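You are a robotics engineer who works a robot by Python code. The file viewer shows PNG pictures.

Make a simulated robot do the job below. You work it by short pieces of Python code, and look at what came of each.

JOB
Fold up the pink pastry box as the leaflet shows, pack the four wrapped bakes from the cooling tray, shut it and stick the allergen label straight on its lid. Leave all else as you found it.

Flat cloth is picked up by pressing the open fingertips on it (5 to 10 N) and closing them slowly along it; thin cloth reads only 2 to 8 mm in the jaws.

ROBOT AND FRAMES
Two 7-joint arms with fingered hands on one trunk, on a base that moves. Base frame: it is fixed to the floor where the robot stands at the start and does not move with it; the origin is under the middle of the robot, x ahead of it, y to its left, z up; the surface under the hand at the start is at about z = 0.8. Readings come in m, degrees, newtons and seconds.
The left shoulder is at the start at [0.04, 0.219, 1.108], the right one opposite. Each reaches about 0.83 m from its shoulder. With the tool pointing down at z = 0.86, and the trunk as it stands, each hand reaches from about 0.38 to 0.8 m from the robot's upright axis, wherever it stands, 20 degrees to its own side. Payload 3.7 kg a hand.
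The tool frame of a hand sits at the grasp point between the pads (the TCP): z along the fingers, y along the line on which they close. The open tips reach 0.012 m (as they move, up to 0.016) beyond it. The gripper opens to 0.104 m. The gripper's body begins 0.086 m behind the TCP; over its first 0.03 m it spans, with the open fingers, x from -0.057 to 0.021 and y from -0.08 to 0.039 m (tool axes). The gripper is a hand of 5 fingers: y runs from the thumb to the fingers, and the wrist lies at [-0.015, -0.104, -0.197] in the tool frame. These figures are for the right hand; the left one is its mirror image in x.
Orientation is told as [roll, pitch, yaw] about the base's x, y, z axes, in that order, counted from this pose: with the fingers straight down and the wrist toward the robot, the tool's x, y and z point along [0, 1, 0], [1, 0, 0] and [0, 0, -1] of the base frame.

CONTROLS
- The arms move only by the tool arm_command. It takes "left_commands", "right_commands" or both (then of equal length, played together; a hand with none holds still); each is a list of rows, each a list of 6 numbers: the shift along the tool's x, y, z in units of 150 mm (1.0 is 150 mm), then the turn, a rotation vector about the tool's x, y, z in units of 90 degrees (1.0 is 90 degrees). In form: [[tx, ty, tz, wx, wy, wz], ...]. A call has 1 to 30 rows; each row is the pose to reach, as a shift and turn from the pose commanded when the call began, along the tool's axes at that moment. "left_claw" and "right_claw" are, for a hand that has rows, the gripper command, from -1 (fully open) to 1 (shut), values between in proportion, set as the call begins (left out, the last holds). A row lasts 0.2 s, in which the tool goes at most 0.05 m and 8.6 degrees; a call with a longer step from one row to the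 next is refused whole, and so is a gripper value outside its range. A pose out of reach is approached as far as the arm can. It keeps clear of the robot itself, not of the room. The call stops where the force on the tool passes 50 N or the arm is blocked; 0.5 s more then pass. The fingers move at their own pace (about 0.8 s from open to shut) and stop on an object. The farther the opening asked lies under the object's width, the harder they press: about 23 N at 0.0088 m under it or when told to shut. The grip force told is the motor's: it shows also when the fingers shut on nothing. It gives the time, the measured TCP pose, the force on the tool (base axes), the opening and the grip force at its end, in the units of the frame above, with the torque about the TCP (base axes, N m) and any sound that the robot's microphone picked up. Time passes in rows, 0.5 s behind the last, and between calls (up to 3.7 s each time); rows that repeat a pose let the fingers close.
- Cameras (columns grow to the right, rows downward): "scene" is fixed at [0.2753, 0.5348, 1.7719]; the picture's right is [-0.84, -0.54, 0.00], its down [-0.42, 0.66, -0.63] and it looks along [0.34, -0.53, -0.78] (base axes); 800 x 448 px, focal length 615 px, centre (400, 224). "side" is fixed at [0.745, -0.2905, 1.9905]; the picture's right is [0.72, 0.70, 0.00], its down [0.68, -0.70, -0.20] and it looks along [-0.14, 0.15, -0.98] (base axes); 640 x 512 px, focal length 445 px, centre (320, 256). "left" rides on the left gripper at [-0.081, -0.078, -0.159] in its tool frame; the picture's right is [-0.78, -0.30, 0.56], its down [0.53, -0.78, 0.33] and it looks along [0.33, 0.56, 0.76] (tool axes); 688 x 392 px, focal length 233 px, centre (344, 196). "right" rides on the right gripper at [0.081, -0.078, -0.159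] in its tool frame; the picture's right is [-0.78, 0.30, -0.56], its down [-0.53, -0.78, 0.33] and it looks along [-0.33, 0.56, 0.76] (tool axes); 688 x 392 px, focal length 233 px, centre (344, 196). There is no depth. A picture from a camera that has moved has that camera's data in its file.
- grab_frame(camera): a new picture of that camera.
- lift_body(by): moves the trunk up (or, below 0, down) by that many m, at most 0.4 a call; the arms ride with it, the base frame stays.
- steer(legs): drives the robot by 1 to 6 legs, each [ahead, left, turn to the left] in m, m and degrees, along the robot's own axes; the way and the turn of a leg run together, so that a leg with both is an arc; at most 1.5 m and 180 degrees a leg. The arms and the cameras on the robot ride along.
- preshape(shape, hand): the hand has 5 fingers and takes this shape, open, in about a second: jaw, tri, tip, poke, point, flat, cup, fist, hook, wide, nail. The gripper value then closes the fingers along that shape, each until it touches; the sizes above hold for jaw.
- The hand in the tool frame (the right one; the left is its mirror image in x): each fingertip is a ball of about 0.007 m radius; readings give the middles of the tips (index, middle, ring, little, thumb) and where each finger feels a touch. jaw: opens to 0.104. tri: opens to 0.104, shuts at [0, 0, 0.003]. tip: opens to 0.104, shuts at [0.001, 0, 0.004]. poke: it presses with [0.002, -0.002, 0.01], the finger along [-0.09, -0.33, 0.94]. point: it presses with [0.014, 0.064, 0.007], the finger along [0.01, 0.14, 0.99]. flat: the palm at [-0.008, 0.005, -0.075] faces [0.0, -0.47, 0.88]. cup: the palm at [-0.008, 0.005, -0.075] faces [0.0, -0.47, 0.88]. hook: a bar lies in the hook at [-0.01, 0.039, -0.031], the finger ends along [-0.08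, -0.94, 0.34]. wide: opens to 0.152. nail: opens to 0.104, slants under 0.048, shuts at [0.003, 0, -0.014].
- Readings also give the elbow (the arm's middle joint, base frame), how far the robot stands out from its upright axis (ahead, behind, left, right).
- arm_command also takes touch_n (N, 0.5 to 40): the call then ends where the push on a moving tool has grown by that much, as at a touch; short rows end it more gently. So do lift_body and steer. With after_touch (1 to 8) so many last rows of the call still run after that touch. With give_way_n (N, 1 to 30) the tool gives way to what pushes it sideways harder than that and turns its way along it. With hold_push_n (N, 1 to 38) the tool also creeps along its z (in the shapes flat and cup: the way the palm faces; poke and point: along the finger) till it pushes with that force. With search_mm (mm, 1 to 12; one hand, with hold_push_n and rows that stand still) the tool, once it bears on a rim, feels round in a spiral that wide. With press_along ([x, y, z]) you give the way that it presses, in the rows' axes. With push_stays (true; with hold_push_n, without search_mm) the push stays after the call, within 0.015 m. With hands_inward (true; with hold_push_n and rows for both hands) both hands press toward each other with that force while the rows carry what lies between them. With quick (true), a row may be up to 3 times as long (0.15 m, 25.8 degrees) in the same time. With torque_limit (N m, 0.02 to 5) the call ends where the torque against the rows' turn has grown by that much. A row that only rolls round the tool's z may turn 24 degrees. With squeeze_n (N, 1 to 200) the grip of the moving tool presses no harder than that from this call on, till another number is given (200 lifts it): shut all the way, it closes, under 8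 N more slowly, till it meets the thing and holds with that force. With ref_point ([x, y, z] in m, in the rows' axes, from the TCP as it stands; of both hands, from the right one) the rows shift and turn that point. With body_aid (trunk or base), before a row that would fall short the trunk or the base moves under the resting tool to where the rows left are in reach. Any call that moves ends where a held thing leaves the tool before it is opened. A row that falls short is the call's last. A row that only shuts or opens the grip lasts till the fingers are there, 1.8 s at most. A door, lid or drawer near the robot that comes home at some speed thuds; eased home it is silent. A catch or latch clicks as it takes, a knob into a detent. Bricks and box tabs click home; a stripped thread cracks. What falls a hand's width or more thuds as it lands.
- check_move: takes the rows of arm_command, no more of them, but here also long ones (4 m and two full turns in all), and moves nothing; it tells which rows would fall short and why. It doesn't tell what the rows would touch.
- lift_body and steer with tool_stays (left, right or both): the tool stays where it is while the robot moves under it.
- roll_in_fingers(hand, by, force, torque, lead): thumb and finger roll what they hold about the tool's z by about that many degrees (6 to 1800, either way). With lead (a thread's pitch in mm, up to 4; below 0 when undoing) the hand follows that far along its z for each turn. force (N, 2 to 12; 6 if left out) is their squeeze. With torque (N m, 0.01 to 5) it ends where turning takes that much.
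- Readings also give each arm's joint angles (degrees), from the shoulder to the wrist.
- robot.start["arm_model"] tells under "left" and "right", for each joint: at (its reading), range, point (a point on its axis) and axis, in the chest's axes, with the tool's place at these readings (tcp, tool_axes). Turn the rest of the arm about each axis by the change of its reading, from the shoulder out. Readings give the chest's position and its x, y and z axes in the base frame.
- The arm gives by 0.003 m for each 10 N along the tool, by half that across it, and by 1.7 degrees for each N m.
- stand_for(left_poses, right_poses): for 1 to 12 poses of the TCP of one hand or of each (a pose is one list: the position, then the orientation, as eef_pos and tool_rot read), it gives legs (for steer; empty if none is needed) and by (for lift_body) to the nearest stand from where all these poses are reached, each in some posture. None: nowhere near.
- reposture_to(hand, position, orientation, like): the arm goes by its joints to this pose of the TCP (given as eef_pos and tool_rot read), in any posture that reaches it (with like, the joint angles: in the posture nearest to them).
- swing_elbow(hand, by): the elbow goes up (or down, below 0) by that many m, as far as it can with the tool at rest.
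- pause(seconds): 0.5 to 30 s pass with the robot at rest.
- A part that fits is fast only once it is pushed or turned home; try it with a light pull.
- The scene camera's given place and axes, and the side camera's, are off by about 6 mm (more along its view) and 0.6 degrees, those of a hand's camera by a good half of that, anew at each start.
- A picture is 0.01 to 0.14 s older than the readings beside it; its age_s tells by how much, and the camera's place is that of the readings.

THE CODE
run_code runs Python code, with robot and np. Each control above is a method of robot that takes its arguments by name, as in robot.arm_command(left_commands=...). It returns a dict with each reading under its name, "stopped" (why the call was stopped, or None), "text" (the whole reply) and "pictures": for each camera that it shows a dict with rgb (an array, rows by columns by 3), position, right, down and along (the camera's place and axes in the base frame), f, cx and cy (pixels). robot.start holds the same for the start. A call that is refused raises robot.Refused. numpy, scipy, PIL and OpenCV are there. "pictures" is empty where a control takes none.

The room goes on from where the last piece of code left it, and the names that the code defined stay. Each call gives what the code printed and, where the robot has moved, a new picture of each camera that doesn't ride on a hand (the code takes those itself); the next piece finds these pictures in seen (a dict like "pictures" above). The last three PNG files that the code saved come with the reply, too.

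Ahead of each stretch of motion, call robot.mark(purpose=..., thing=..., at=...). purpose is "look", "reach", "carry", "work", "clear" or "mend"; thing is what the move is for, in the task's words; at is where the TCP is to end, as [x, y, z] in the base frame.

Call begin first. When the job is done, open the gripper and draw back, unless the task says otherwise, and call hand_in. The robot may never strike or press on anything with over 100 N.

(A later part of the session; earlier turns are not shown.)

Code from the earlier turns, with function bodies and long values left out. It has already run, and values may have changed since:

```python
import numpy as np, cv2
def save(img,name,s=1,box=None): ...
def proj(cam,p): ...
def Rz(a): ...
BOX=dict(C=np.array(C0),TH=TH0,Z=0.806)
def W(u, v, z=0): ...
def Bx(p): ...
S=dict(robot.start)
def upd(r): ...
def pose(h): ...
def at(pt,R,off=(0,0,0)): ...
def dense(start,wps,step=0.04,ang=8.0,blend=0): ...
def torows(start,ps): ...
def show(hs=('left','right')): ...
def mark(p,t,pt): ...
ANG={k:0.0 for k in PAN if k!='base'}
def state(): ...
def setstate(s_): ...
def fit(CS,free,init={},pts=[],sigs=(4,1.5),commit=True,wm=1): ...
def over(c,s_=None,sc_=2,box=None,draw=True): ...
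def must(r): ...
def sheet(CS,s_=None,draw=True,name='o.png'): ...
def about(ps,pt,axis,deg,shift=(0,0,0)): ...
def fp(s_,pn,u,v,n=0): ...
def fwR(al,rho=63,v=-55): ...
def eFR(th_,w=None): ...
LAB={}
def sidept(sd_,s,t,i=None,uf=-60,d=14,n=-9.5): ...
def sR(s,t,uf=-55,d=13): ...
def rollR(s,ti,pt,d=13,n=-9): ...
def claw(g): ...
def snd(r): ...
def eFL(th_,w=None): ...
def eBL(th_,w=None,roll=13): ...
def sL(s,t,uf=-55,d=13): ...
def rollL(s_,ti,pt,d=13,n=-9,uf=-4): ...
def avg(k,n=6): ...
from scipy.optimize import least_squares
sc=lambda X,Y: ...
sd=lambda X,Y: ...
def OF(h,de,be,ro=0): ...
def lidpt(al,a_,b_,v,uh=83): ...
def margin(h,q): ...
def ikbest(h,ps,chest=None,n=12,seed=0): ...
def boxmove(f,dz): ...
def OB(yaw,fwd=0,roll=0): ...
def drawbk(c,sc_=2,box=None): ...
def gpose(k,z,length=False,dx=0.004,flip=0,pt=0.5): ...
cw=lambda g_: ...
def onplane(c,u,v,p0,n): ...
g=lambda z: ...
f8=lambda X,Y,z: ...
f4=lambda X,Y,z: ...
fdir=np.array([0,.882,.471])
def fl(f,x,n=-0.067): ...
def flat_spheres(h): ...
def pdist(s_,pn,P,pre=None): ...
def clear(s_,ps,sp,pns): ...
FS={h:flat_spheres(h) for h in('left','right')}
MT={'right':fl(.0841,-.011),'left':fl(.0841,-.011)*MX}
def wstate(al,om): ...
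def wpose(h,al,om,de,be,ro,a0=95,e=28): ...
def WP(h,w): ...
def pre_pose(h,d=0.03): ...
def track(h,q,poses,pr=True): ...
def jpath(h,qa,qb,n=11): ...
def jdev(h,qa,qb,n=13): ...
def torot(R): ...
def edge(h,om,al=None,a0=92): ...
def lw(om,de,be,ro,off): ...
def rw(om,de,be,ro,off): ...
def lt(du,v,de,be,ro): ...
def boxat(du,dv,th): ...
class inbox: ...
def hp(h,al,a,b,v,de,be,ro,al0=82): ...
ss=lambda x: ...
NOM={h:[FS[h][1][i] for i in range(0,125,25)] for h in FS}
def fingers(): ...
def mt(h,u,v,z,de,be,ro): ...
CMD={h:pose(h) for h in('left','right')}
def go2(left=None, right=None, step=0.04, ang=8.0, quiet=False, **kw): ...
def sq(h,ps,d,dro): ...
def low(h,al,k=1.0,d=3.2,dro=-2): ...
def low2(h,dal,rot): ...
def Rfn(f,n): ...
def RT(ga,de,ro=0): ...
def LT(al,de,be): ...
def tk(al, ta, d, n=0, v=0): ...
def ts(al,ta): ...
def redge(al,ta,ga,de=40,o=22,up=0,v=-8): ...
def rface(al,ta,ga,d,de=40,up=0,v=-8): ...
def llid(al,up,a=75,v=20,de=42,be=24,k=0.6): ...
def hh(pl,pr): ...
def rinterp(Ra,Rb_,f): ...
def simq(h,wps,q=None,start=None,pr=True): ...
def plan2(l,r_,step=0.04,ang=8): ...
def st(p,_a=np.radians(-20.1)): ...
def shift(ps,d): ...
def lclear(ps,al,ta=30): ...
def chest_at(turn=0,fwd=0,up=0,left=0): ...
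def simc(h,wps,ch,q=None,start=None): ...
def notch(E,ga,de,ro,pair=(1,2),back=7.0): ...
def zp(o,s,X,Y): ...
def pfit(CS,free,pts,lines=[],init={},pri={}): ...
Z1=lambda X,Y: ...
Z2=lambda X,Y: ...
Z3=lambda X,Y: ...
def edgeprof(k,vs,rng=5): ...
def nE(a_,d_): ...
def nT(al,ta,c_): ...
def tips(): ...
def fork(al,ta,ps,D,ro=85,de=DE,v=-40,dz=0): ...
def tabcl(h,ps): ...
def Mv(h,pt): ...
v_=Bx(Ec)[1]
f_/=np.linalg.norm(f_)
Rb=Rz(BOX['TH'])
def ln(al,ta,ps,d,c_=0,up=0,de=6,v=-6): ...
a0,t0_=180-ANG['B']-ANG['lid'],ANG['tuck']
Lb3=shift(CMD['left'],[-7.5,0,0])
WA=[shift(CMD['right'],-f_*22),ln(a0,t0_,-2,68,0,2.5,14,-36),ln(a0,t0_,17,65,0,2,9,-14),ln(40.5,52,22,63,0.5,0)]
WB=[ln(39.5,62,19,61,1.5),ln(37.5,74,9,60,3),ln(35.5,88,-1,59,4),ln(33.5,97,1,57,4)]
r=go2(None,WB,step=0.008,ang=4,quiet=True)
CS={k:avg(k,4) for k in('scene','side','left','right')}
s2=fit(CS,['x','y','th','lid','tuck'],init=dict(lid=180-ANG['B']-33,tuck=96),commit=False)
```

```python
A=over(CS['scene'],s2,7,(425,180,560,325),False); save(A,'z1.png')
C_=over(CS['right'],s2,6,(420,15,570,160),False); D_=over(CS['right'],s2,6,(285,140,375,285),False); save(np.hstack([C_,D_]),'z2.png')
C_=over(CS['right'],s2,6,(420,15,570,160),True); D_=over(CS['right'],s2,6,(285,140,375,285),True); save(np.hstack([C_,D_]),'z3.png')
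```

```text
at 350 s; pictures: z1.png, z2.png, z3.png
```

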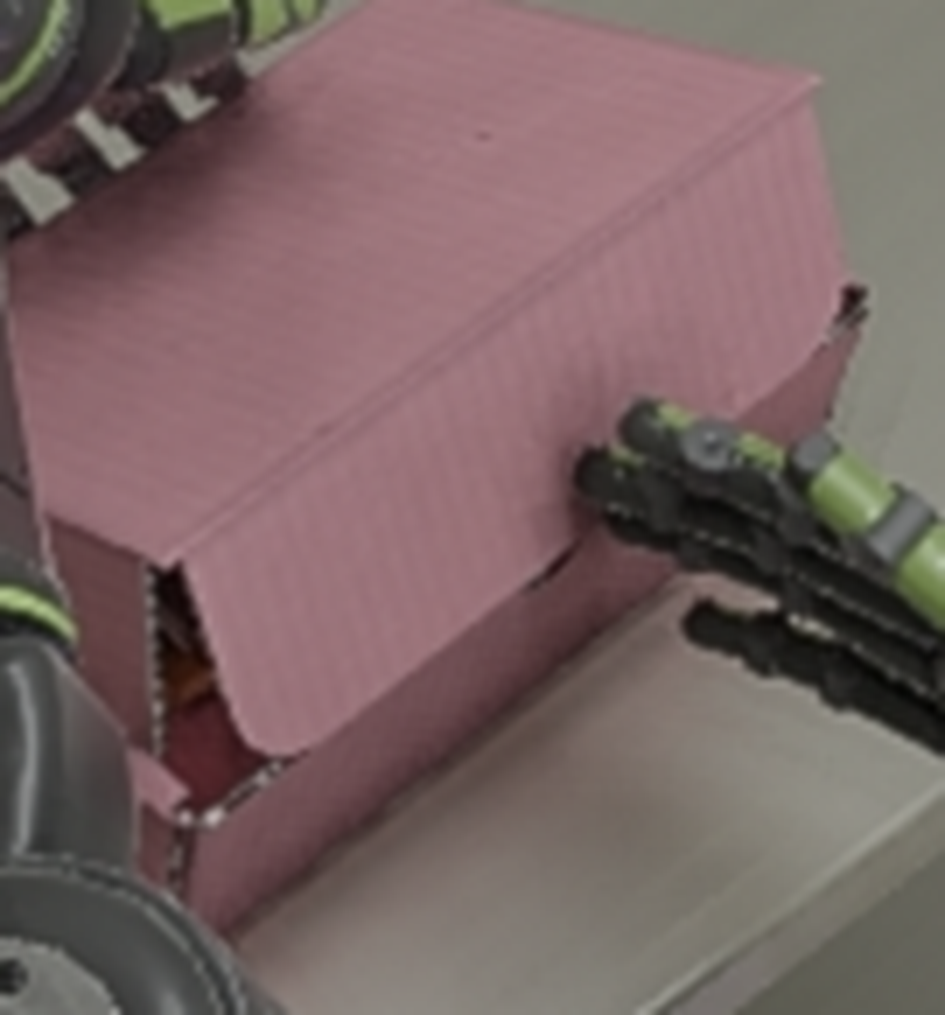

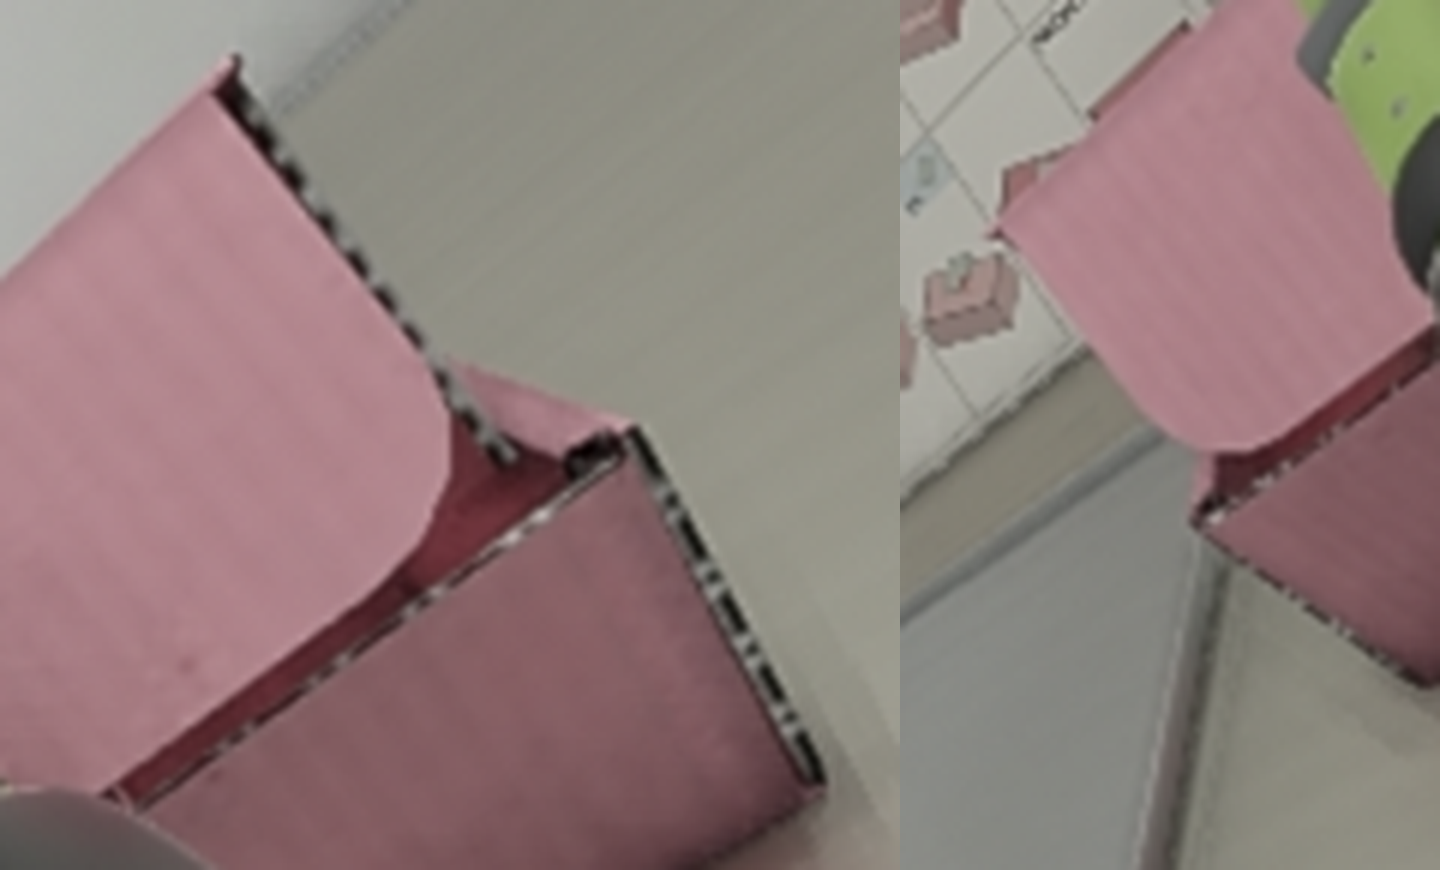

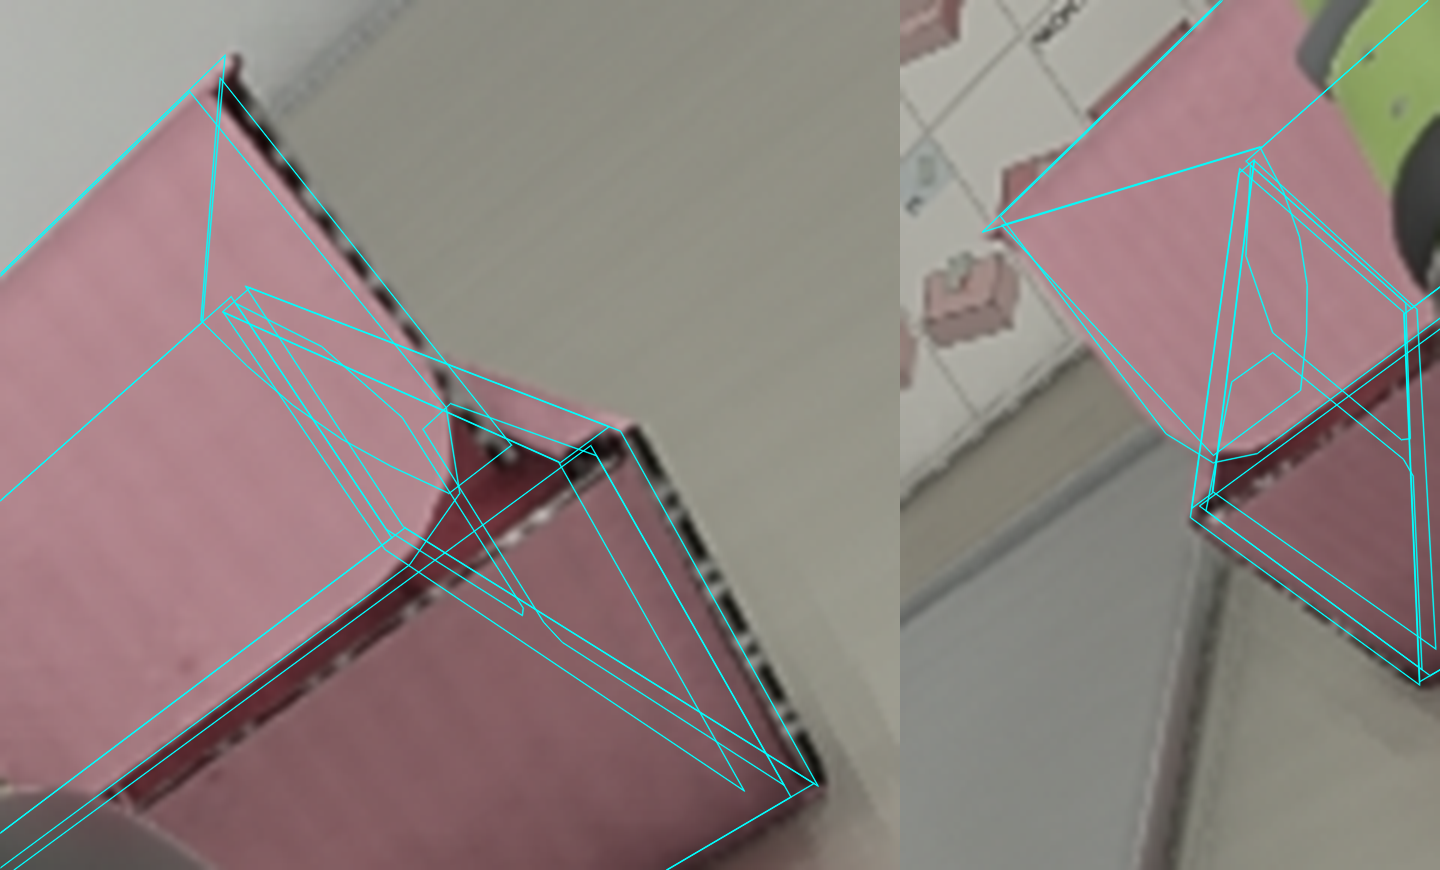

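```python
setstate(s2); Rb=Rz(BOX['TH']); Hg=Bx(fp(state(),'lid',157,0))
def vline(obs,u0,z0):
    def f(x):
        r=[]
        for k,p in obs:
            a_,b_=proj(CS[k],W(x[0],-90,x[1])),proj(CS[k],W(x[0],90,x[1])); d=(b_-a_)/np.linalg.norm(b_-a_); r.append(d[0]*(p[1]-a_[1])-d[1]*(p[0]-a_[0]))
        return r
    so=least_squares(f,[u0,z0]); return np.round(so.x,1),np.round(so.fun,1)
RA=lambda X,Y:('right',zp((420,15),6,X,Y)); RB_=lambda X,Y:('right',zp((285,140),6,X-900,Y)); SC_=lambda X,Y:('scene',zp((425,180),7,X,Y))
print('wall',vline([RA(170,780),RA(350,657),RA(540,517),RB_(1260,482),RB_(1400,385),SC_(235,798),SC_(275,770),SC_(838,330)],-80,77))
print('tip',vline([RA(150,752),RA(300,642),RB_(1300,422),RB_(1400,343),SC_(350,722),SC_(480,617),SC_(760,402)],-90,86))
print('crease',vline([RA(60,225),RA(180,112),RB_(1050,172),RB_(1150,68),SC_(250,512),SC_(500,320),SC_(750,128)],-55,150))
print('model',np.round(Bx(fp(state(),'tuck',385,0)),1),np.round(Bx(fp(state(),'tuck',311,0)),1),'cam',np.round(Bx(CS['right']['position'])))
tips()
```

```text
wall (array([-82.4,  75.2]), array([ 0.6, -0.4, -0.1,  0.3, -0.3,  0.2, -0.2, -0.1]))
tip (array([-89. ,  86.1]), array([ 0.2,  0. , -0.4,  0.2, -0.1,  0.3, -0.2]))
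crease (array([-58. , 151.5]), array([-0.1, -0.5,  0. ,  0.8, -0.7,  0. ,  0.7]))
model [-89.7  -0.   86. ] [-55.5  -0.  151.6] cam [-310.  -56.  211.]
left [[79.7, -42.2, 87.4], [86.5, -28.2, 67.4], [88.3, -3.7, 63.0], [86.0, 26.9, 71.9], [57.9, -40.4, 136.5]] [None, [80.4, -26.6, 70.4], None, [80.5, 28.6, 72.8], None]
right [[-98.7, -8.1, 139.3], [-89.2, -8.5, 111.3], [-98.2, -12.6, 99.8], [-123.1, -18.2, 73.4], [-143.5, -11.7, 168.5]] [None, [-83.7, -11.6, 106.2], None, None, None]
at 350 s; pictures: none, as the robot has not moved
```

```python
tipR=pose('right')[0]+pose('right')[1]@np.array(S['right_fingertips'][1])
WB=[about(CMD['right'],tipR,[0,1,0],13*f,[8.6*f,0,-1.0*f]) for f in(0.33,0.66,1)]
mark('work','tuck flap of the pastry box',WB[-1][0])
r=go2(None,WB,step=0.008,ang=3,quiet=True); show(); tips()
CS={k:avg(k,4) for k in('scene','side','left','right')}
s2=dict(state(),rx=0,ry=0,dz=0,tuck=100)
def zooms():
    c=CS['right']; p_=proj(c,W(-80,-85,100)).astype(int); o1=(p_[0]-75,max(0,p_[1]-75)); p_=proj(c,W(-80,85,100)).astype(int); o2=(p_[0]-45,p_[1]-75)
    save(over(CS['scene'],None,7,(425,180,560,325),False),'z1.png')
    save(np.hstack([over(c,None,6,(*o1,o1[0]+150,o1[1]+145),False),over(c,None,6,(*o2,o2[0]+90,o2[1]+145),False)]),'z2.png'); print(o1,o2); return o1,o2
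o1,o2=zooms()
```

```text
left box [ -4.5  11.6 112.7] rot [-35.2, 30.4, -52.3] F(box) [ 4.7  0.5 -0.3] gap 0.0 grip 0.1 flat elbow t,z 0.354 1.064 q [77.0, 23.9, -64.6, 52.5, 95.9, -86.7, 20.1]
   index [ 79.9 -42.1  87.8] middle [ 84.8 -28.3  67.4] thumb [ 57.9 -40.3 136.8]
right box [-164.8   50.3  138.3] rot [79.8, 10.6, -39.3] F(box) [-3.   0.8  1.2] gap 0.0 grip 0.0 flat elbow t,z -0.24 0.8402 q [20.3, 15.4, -54.7, 126.4, -3.6, -53.7, 121.6]
   index [-83.3  -6.8 135.6] middle [-77.   -7.9 113.9] thumb [-119.8  -10.9  174.5]
   t 351.6 stopped None ['left_touch: [-, [0.0093, 0.0999, -0.018], -, [0.0526, 0.0686, -0.0338], -]', 'right_touch: [-, [-0.0113, 0.1137, -0.0186], -, -, -]']
left [[79.9, -42.1, 87.8], [84.8, -28.3, 67.4], [88.3, -4.5, 63.3], [85.4, 27.7, 74.2], [57.9, -40.3, 136.8]] [None, [79.9, -26.8, 70.2], None, [78.9, 28.7, 75.7], None]
right [[-83.3, -6.8, 135.6], [-77.0, -7.9, 113.9], [-91.4, -12.1, 92.4], [-122.5, -16.8, 77.3], [-119.8, -10.9, 174.5]] [None, [-70.9, -11.0, 109.7], None, None, None]
(np.int64(393), np.int64(23)) (np.int64(292), np.int64(126))
at 352 s; pictures: scene, side, z1.png, z2.png
```

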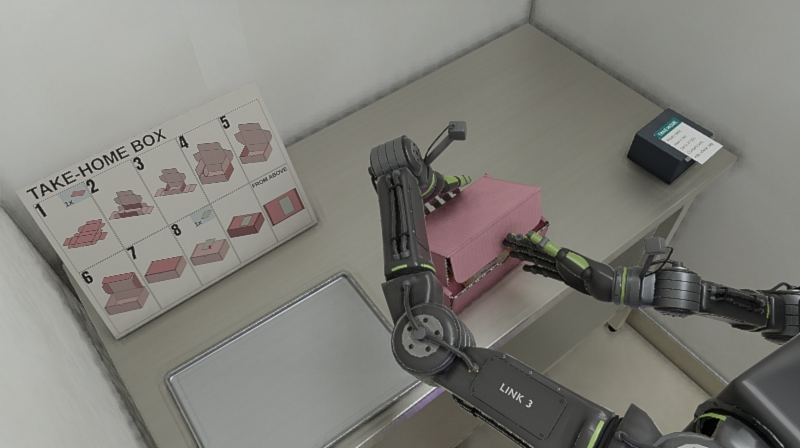

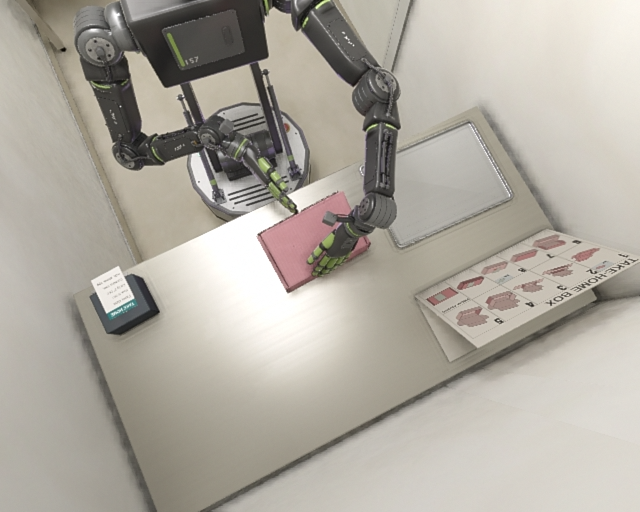

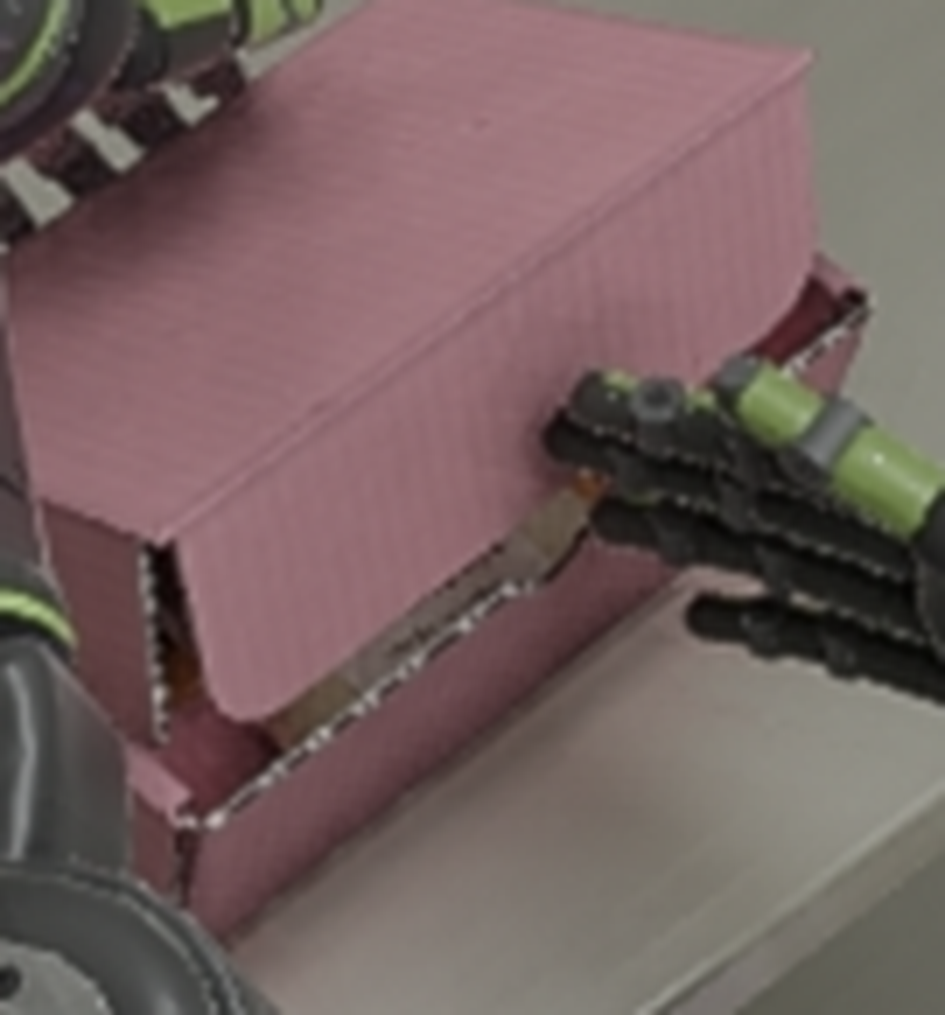

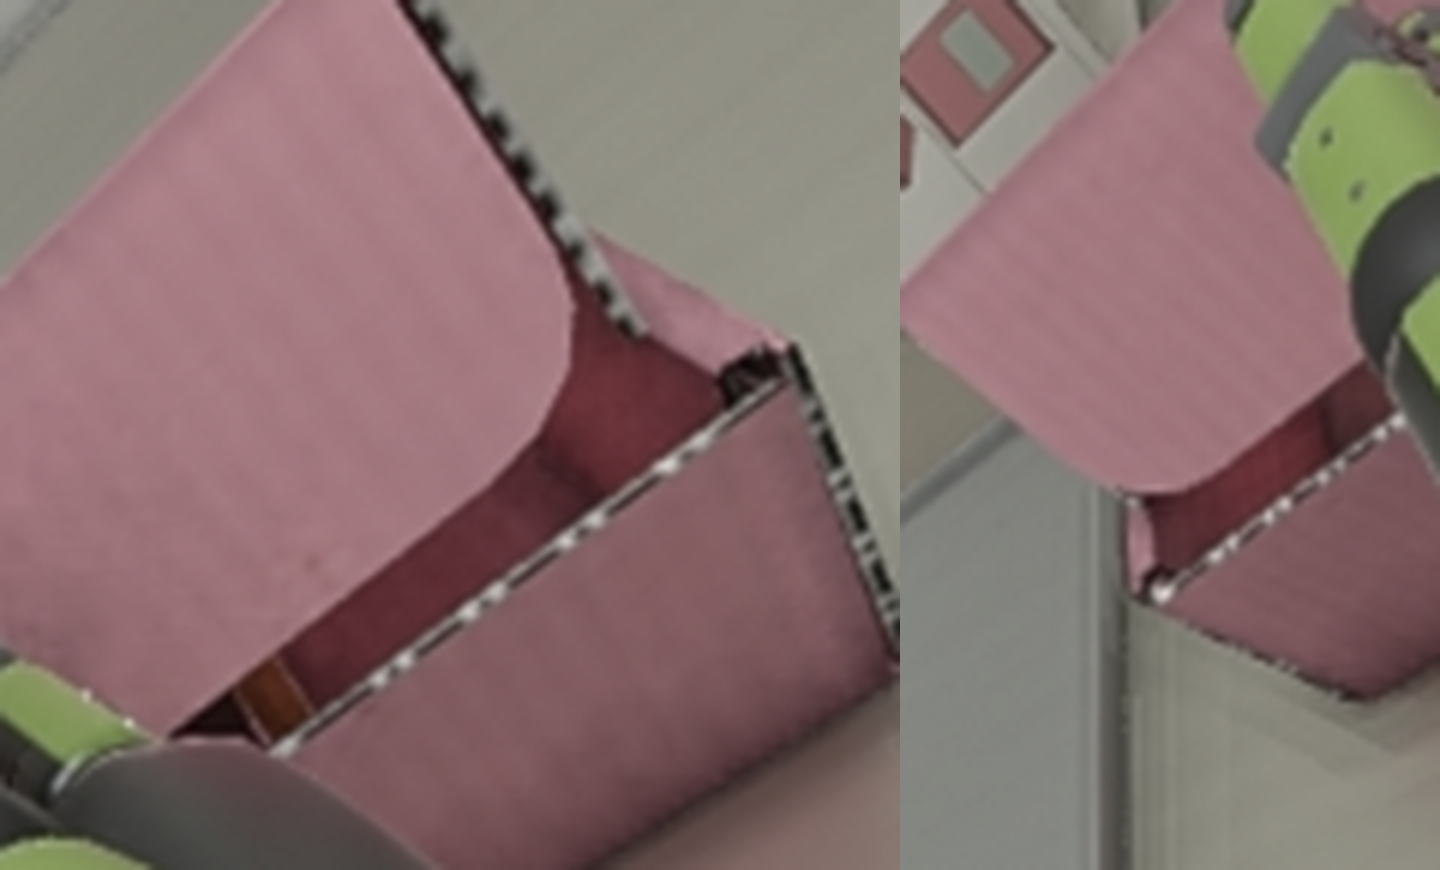

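```python
RA=lambda X,Y:('right',zp(o1,6,X,Y)); RB_=lambda X,Y:('right',zp(o2,6,X-900,Y))
wl=vline([RA(380,678),RA(570,540),RA(700,443),RB_(1215,557),RB_(1385,432),SC_(240,797),SC_(400,672),SC_(820,347)],-80,77); print('wall',wl)
tp=vline([RA(250,673),RA(450,510),RB_(1250,448),RB_(1340,378),SC_(330,672),SC_(480,555),SC_(740,355)],-80,90); print('tip',tp)
cr=vline([RA(50,232),RA(220,58),RB_(950,235),RB_(1100,80),SC_(250,472),SC_(500,284),SC_(750,97)],-55,155); print('crease',cr)
for hg in((78.6,77),(79.7,77),(81,77)):
    print(hg,'r tip',np.hypot(*(tp[0]-hg)).round(1),'r crease',np.hypot(*(cr[0]-hg)).round(1),'r wall inner',np.hypot(*(wl[0]+[1,0]-hg)).round(1),'alpha',np.degrees(np.arctan2(cr[0][1]-hg[1],hg[0]-cr[0][0])).round(1))
print('tuck dir',np.degrees(np.arctan2(*(cr[0]-tp[0])[::-1])),np.hypot(*(cr[0]-tp[0])))
```

```text
wall (array([-82.4,  74. ]), array([ 0.2,  0.1,  0.3, -0.4, -0.4,  0.1,  0.1, -0.2]))
tip (array([-76.4,  87.7]), array([-0.2,  0.9, -0.5, -0.4, -0. ,  0.1, -0. ]))
crease (array([-53.4, 157.8]), array([ 0.1,  0.3, -0.4, -0.1, -0.3,  0. ,  0.3]))
(78.6, 77) r tip 155.4 r crease 154.8 r wall inner 160.0 alpha 31.5
(79.7, 77) r tip 156.5 r crease 155.7 r wall inner 161.1 alpha 31.3
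(81, 77) r tip 157.8 r crease 156.8 r wall inner 162.4 alpha 31.0
tuck dir 71.83519644255185 73.77675785774271
at 352 s; pictures: none, as the robot has not moved
```

```python
tipR=pose('right')[0]+pose('right')[1]@np.array(S['right_fingertips'][1]); HG=W(79.7,0,77); C0r=CMD['right']
def dn_(dal,dps,du=0,dz=0):
    t2=about((tipR,np.eye(3)),HG,[0,-1,0],dal)[0]; ps=about(C0r,tipR,[0,1,0],dps); return shift((ps[0]+t2-tipR,ps[1]),[du,0,dz])
WB=[dn_(2,2,-0.3),dn_(4,4,-0.8),dn_(6.5,6,-1.2)]
mark('work','tuck flap into the box',WB[-1][0])
r=go2(None,WB,step=0.005,ang=3,quiet=True); show(); tips()
CS={k:avg(k,4) for k in('scene','side','left','right')}; o1,o2=zooms()
```

```text
left box [ -6.2  11.5 112.8] rot [-35.3, 30.5, -52.4] F(box) [2.4 0.6 0.8] gap 0.0 grip 0.0 flat elbow t,z 0.354 1.064 q [77.0, 23.9, -64.6, 52.5, 96.0, -86.8, 20.1]
   index [ 78.  -42.3  87.7] middle [ 81.8 -29.6  68. ] thumb [ 56.1 -40.5 136.8]
right box [-164.9   51.8  130.7] rot [77.6, 15.8, -40.0] F(box) [-3.8  0.5  1.5] gap 0.0 grip 0.0 flat elbow t,z -0.238 0.84 q [21.4, 14.6, -54.0, 126.6, 1.2, -59.0, 122.0]
   index [-84.2  -5.5 119.9] middle [-81.2 -10.   95.3] thumb [-116.8   -9.5  162.3]
   t 352.7 stopped None ['left_touch: [-, [0.0089, 0.0986, -0.0172], -, -, -]', 'right_touch: [-, [-0.0074, 0.1147, -0.0197], -, -, -]']
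left [[78.0, -42.3, 87.7], [81.8, -29.6, 68.0], [86.4, -4.7, 63.2], [83.2, 28.0, 71.4], [56.1, -40.5, 136.8]] [None, [76.4, -26.8, 70.4], None, None, None]
right [[-84.2, -5.5, 119.9], [-81.2, -10.0, 95.3], [-96.5, -10.8, 77.7], [-129.0, -15.4, 65.8], [-116.8, -9.5, 162.3]] [None, [-72.6, -10.8, 96.6], None, None, None]
(np.int64(382), np.int64(9)) (np.int64(282), np.int64(120))
at 353 s; pictures: scene, side, z1.png, z2.png
```

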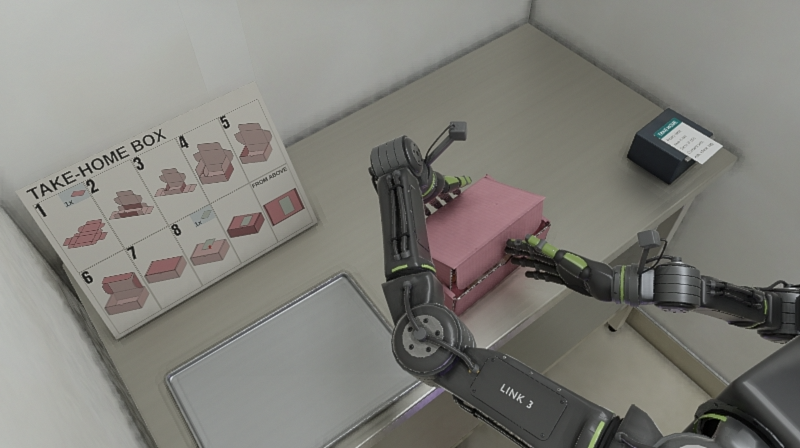

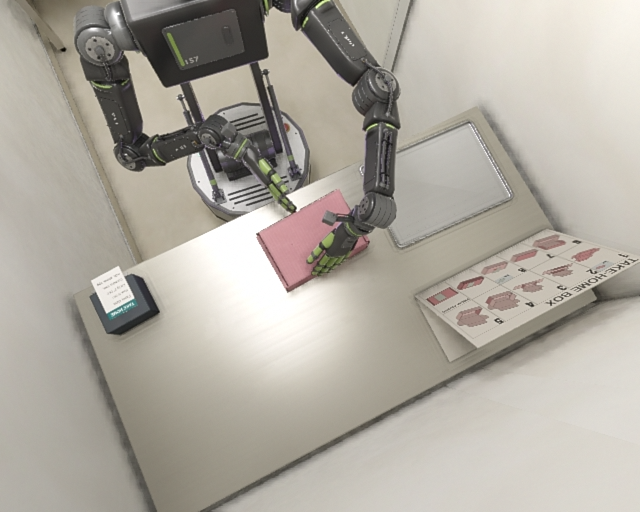

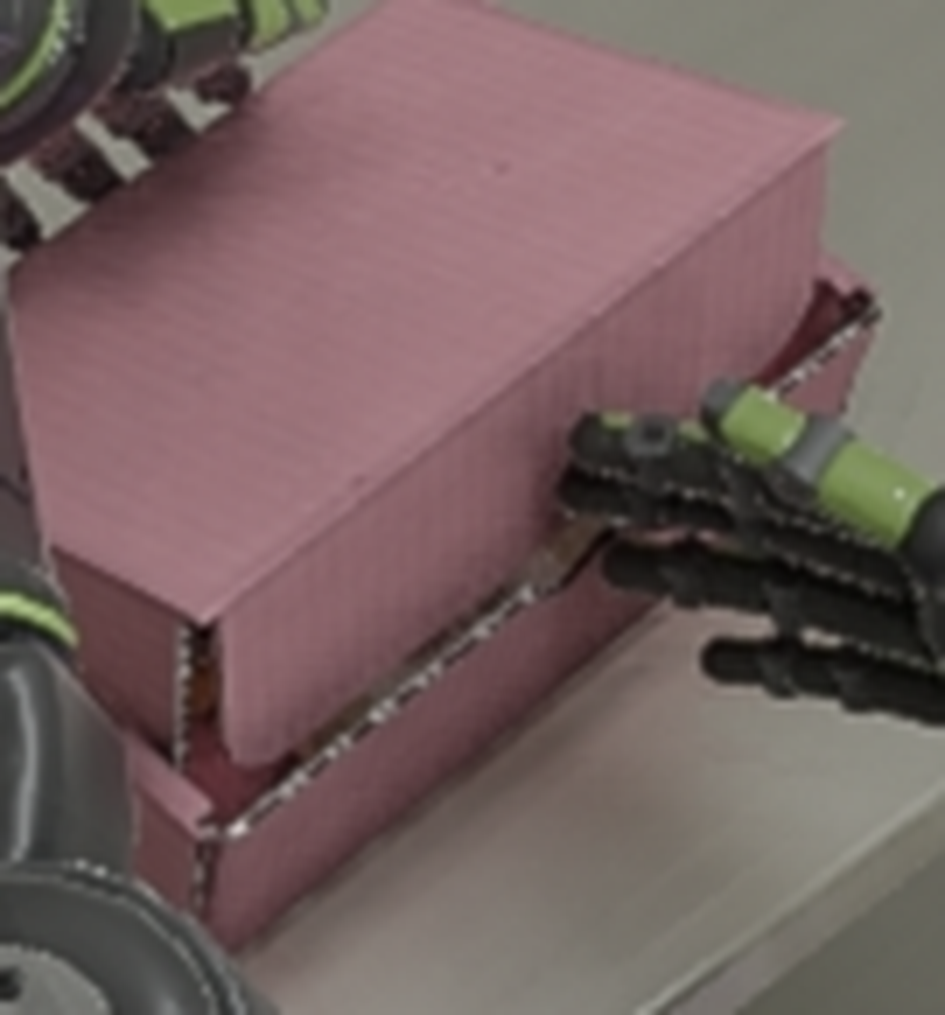

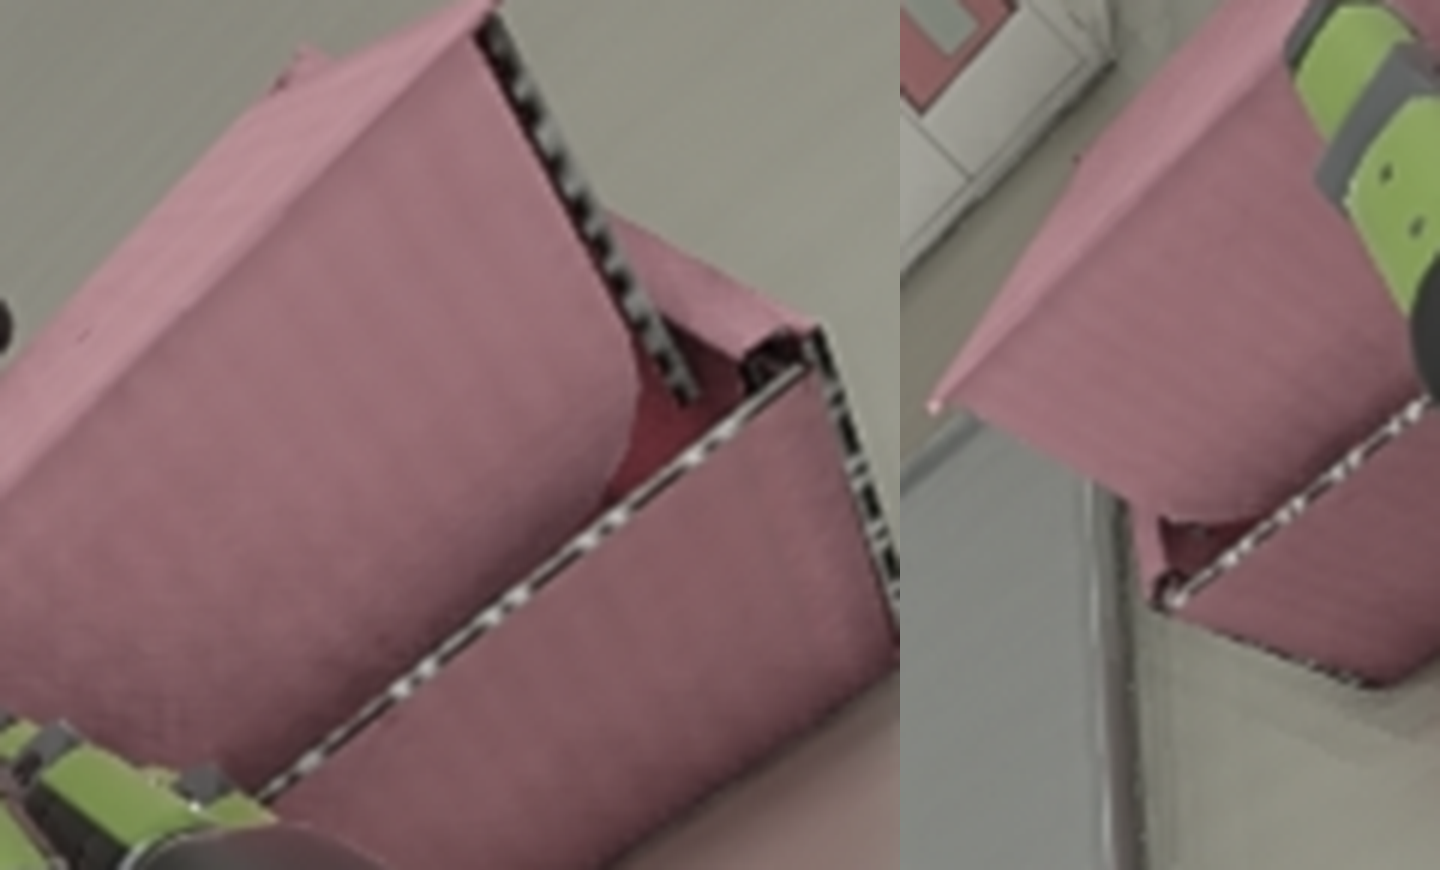

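```python
WB=[shift(CMD['right'],d_) for d_ in([-1,0,-4],[-2.5,0,-8],[-4,0,-11],[-7,0,-11.5],[-11,0,-11],[-18,0,-9],[-30,0,-3])]
mark('work','tuck flap into the box',WB[2][0])
r=upd(robot.arm_command(right_commands=torows(CMD['right'],WB))); CMD['right']=WB[-1]; show(); tips()
CS={k:avg(k,4) for k in('scene','side','left','right')}; o1,o2=zooms()
s2=fit(CS,['x','y','th','lid'],init=dict(lid=180-ANG['B']-21,tuck=97),commit=False); sheet(CS,s2); print('alpha',180-s2['B']-s2['lid'])
```

```text
left box [ -6.5  11.1 112.5] rot [-35.5, 30.6, -52.6] F(box) [ 1.2 -0.3  0. ] gap 0.0 grip 0.1 flat elbow t,z 0.352 1.067 q [77.0, 23.8, -64.6, 52.4, 96.1, -87.0, 20.0]
   index [ 77.5 -42.9  87.2] middle [ 80.5 -28.7  65.6] thumb [ 55.8 -41.  136.4]
right box [-194.7   49.8  129.2] rot [77.5, 16.1, -39.8] F(box) [-0.5  0.6 -0.1] gap 0.0 grip 0.0 flat elbow t,z -0.244 0.8336 q [17.8, 16.2, -55.6, 131.4, -2.1, -60.4, 122.7]
   index [-113.9   -7.3  118. ] middle [-110.8   -9.5   94.6] thumb [-146.2  -11.4  160.5]
   t 354.7 stopped None ['left_touch: [-, [0.0085, 0.0998, -0.0124], -, -, -]']
left [[77.5, -42.9, 87.2], [80.5, -28.7, 65.6], [86.0, -5.3, 62.7], [83.8, 26.7, 72.2], [55.8, -41.0, 136.4]] [None, [73.4, -29.5, 66.1], None, None, None]
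right [[-113.9, -7.3, 118.0], [-110.8, -9.5, 94.6], [-126.4, -12.5, 75.8], [-158.9, -17.2, 64.1], [-146.2, -11.4, 160.5]] [None, [-102.4, -12.4, 94.5], None, None, None]
(np.int64(366), 0) (np.int64(278), np.int64(101))
{'x': 539.1, 'y': -98.3, 'th': -15.9, 'lid': 70.2}
alpha 20.38514612706939
at 355 s; pictures: scene, side, z1.png, z2.png, o.png
```

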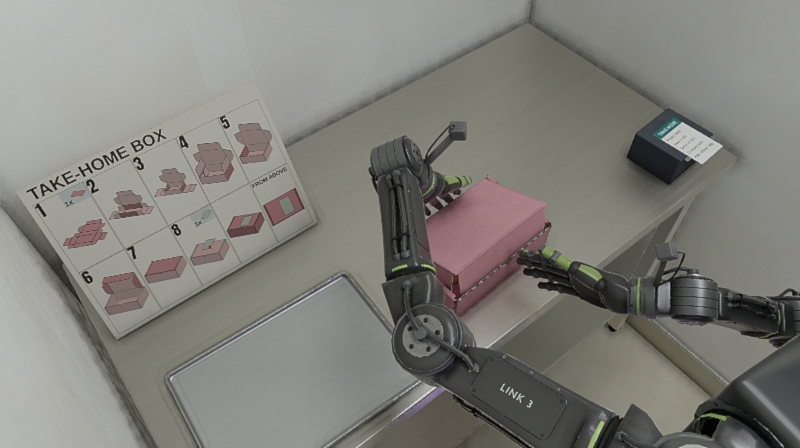

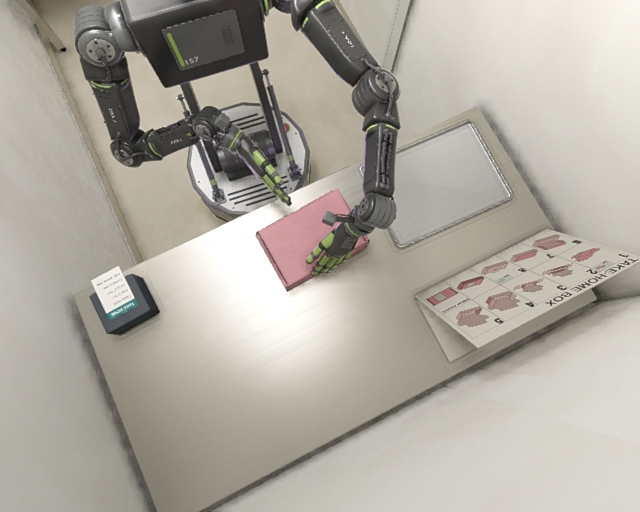

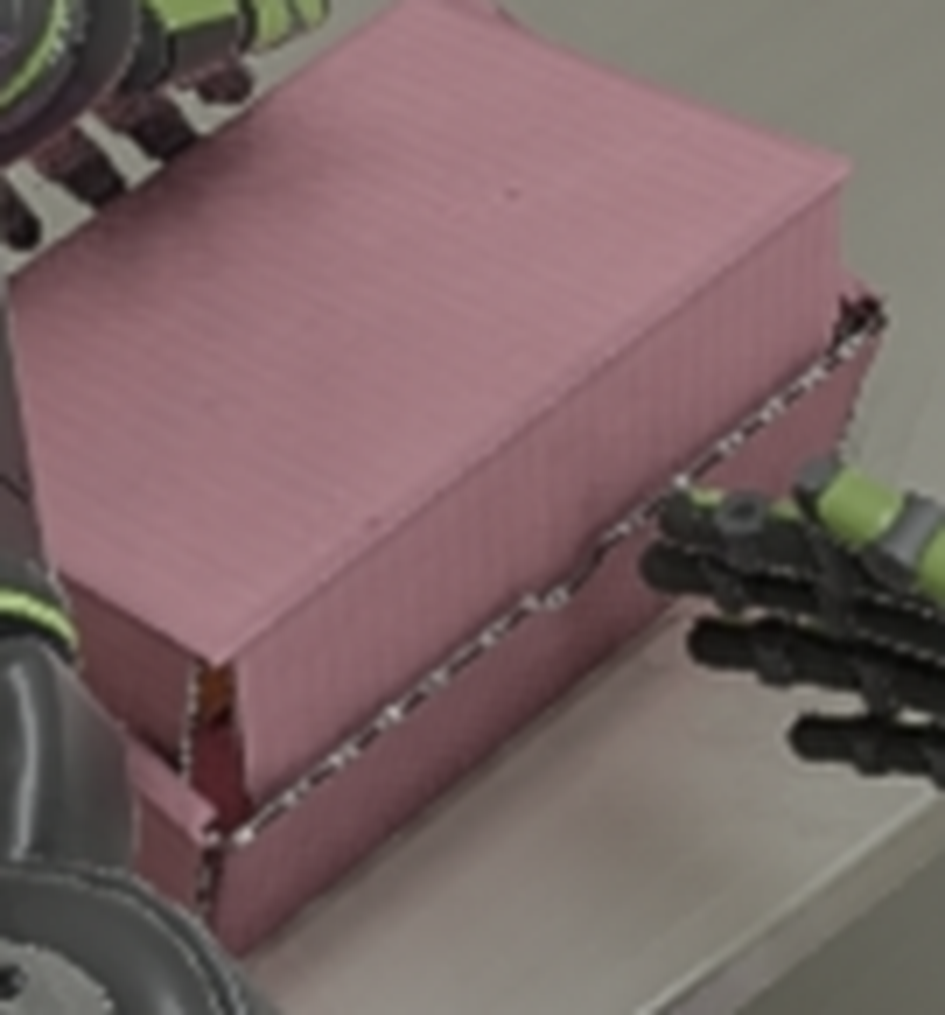

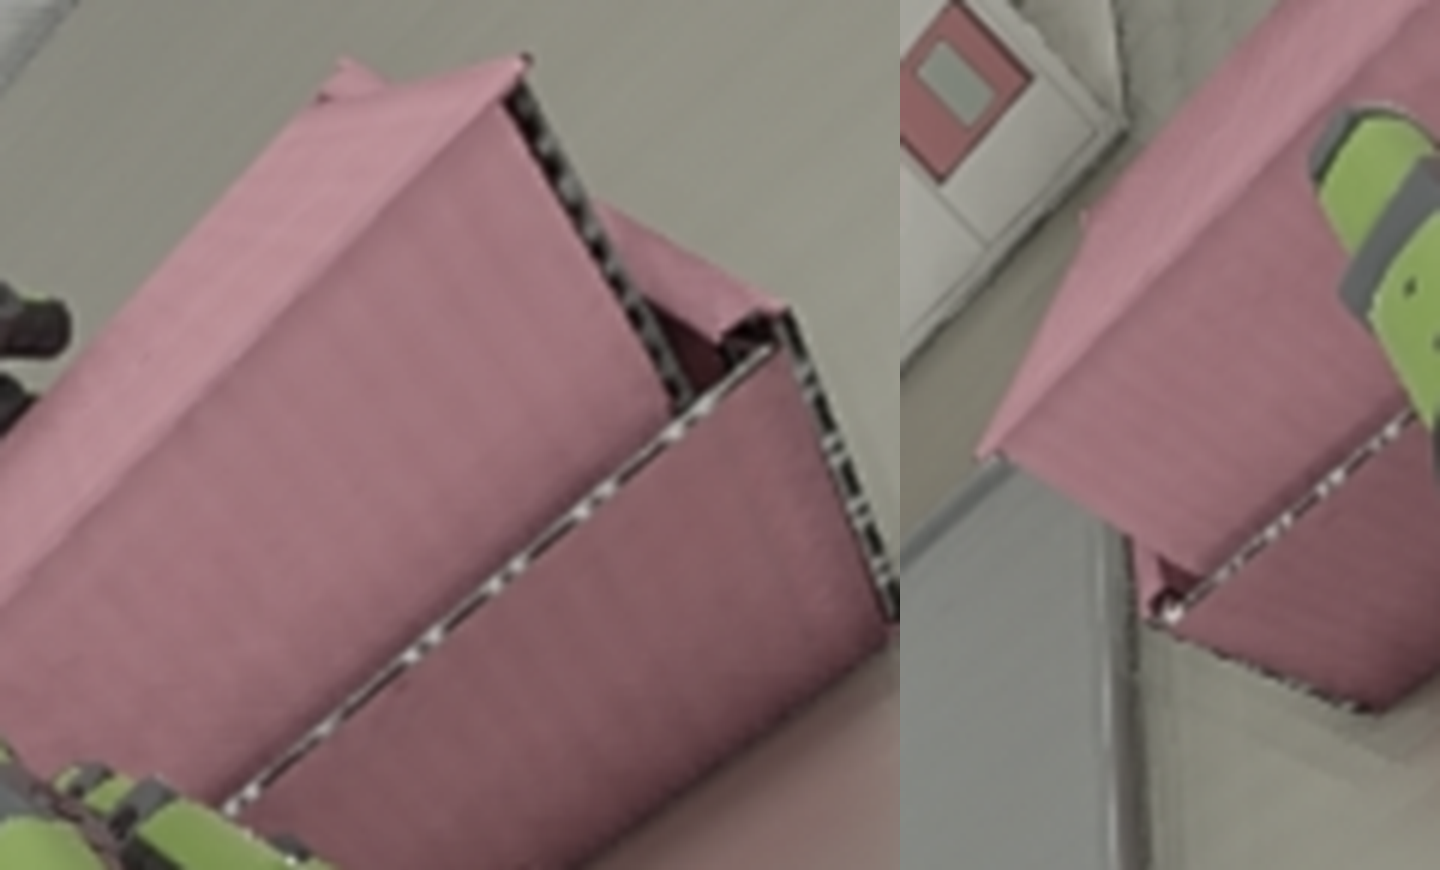

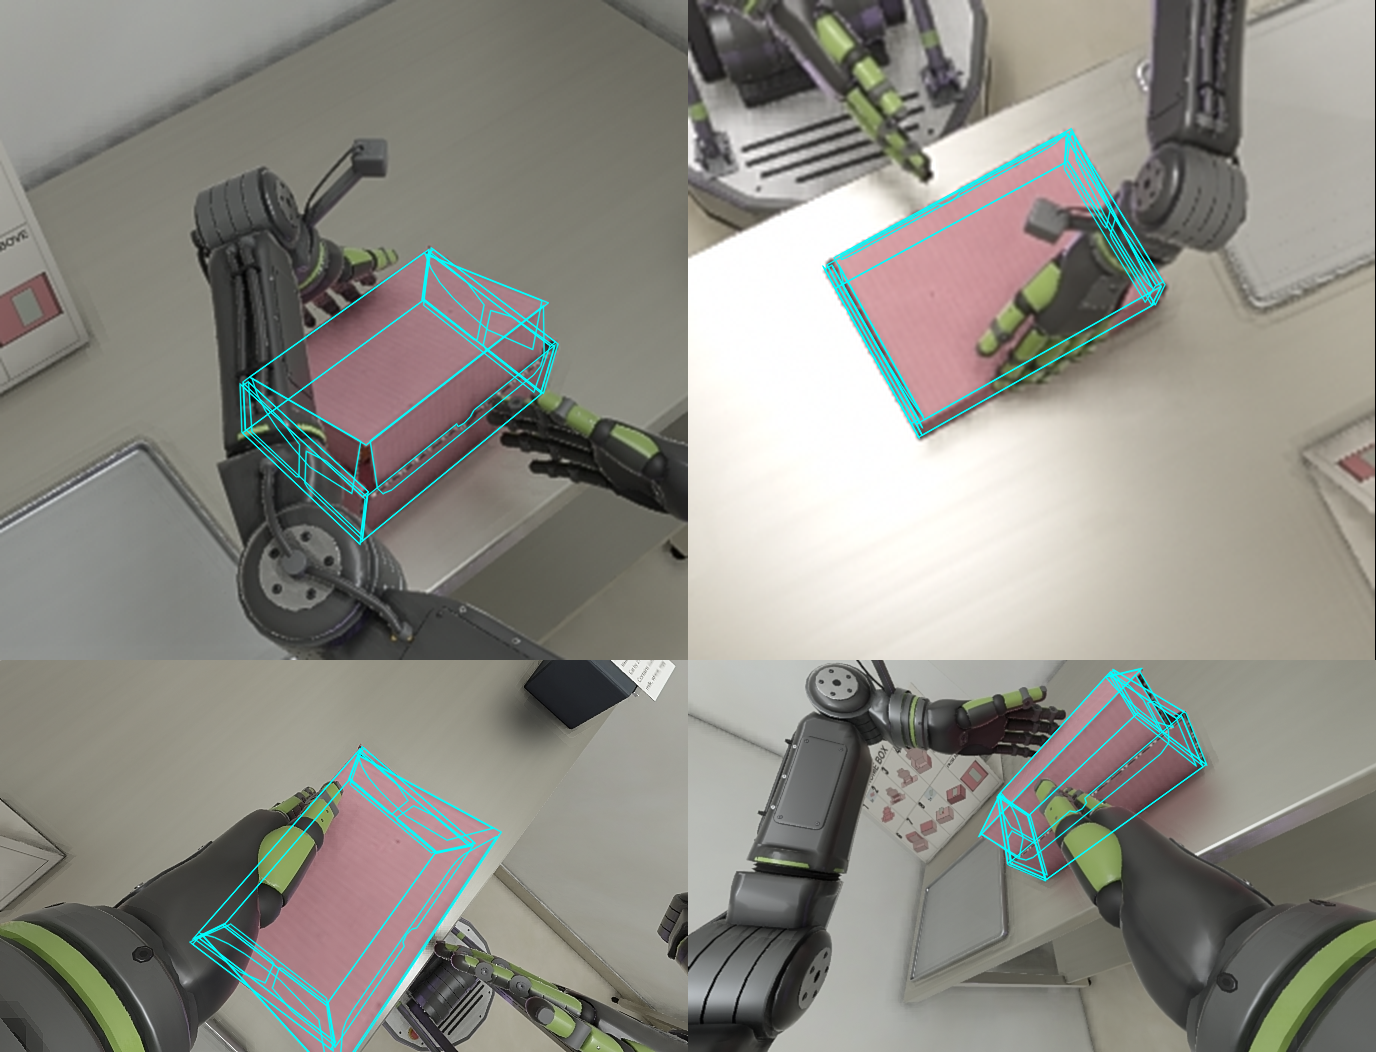

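```python
setstate(dict(s2,x=540.5,y=-98.7,th=-16.2)); Rb=Rz(BOX['TH']); Hg=Bx(fp(state(),'lid',157,0))
print(LAB)
A=over(avg('scene',8),None,7,(615,95,735,195),False); B_=over(avg('side',8),None,7,(80,250,170,350),False)
save(np.hstack([A,B_]),'z1.png')
c=avg('scene',8); save(over(c,None,6,(170,160,330,290),False),'z2.png')
c=avg('left',6); save(over(c,None,5,(510,0,688,110),False),'z3.png')
```

```text
{'nl': array([ 0.24082837, -0.49506833,  0.87447698]), 'nr': array([ 0.22057146, -0.5680453 ,  0.87806709]), 'fl': array([ 0.34900024, -0.53213189,  0.86813646]), 'fr': array([ 0.32808143, -0.6018304 ,  0.87076359])}
at 355 s; pictures: z1.png, z2.png, z3.png
```

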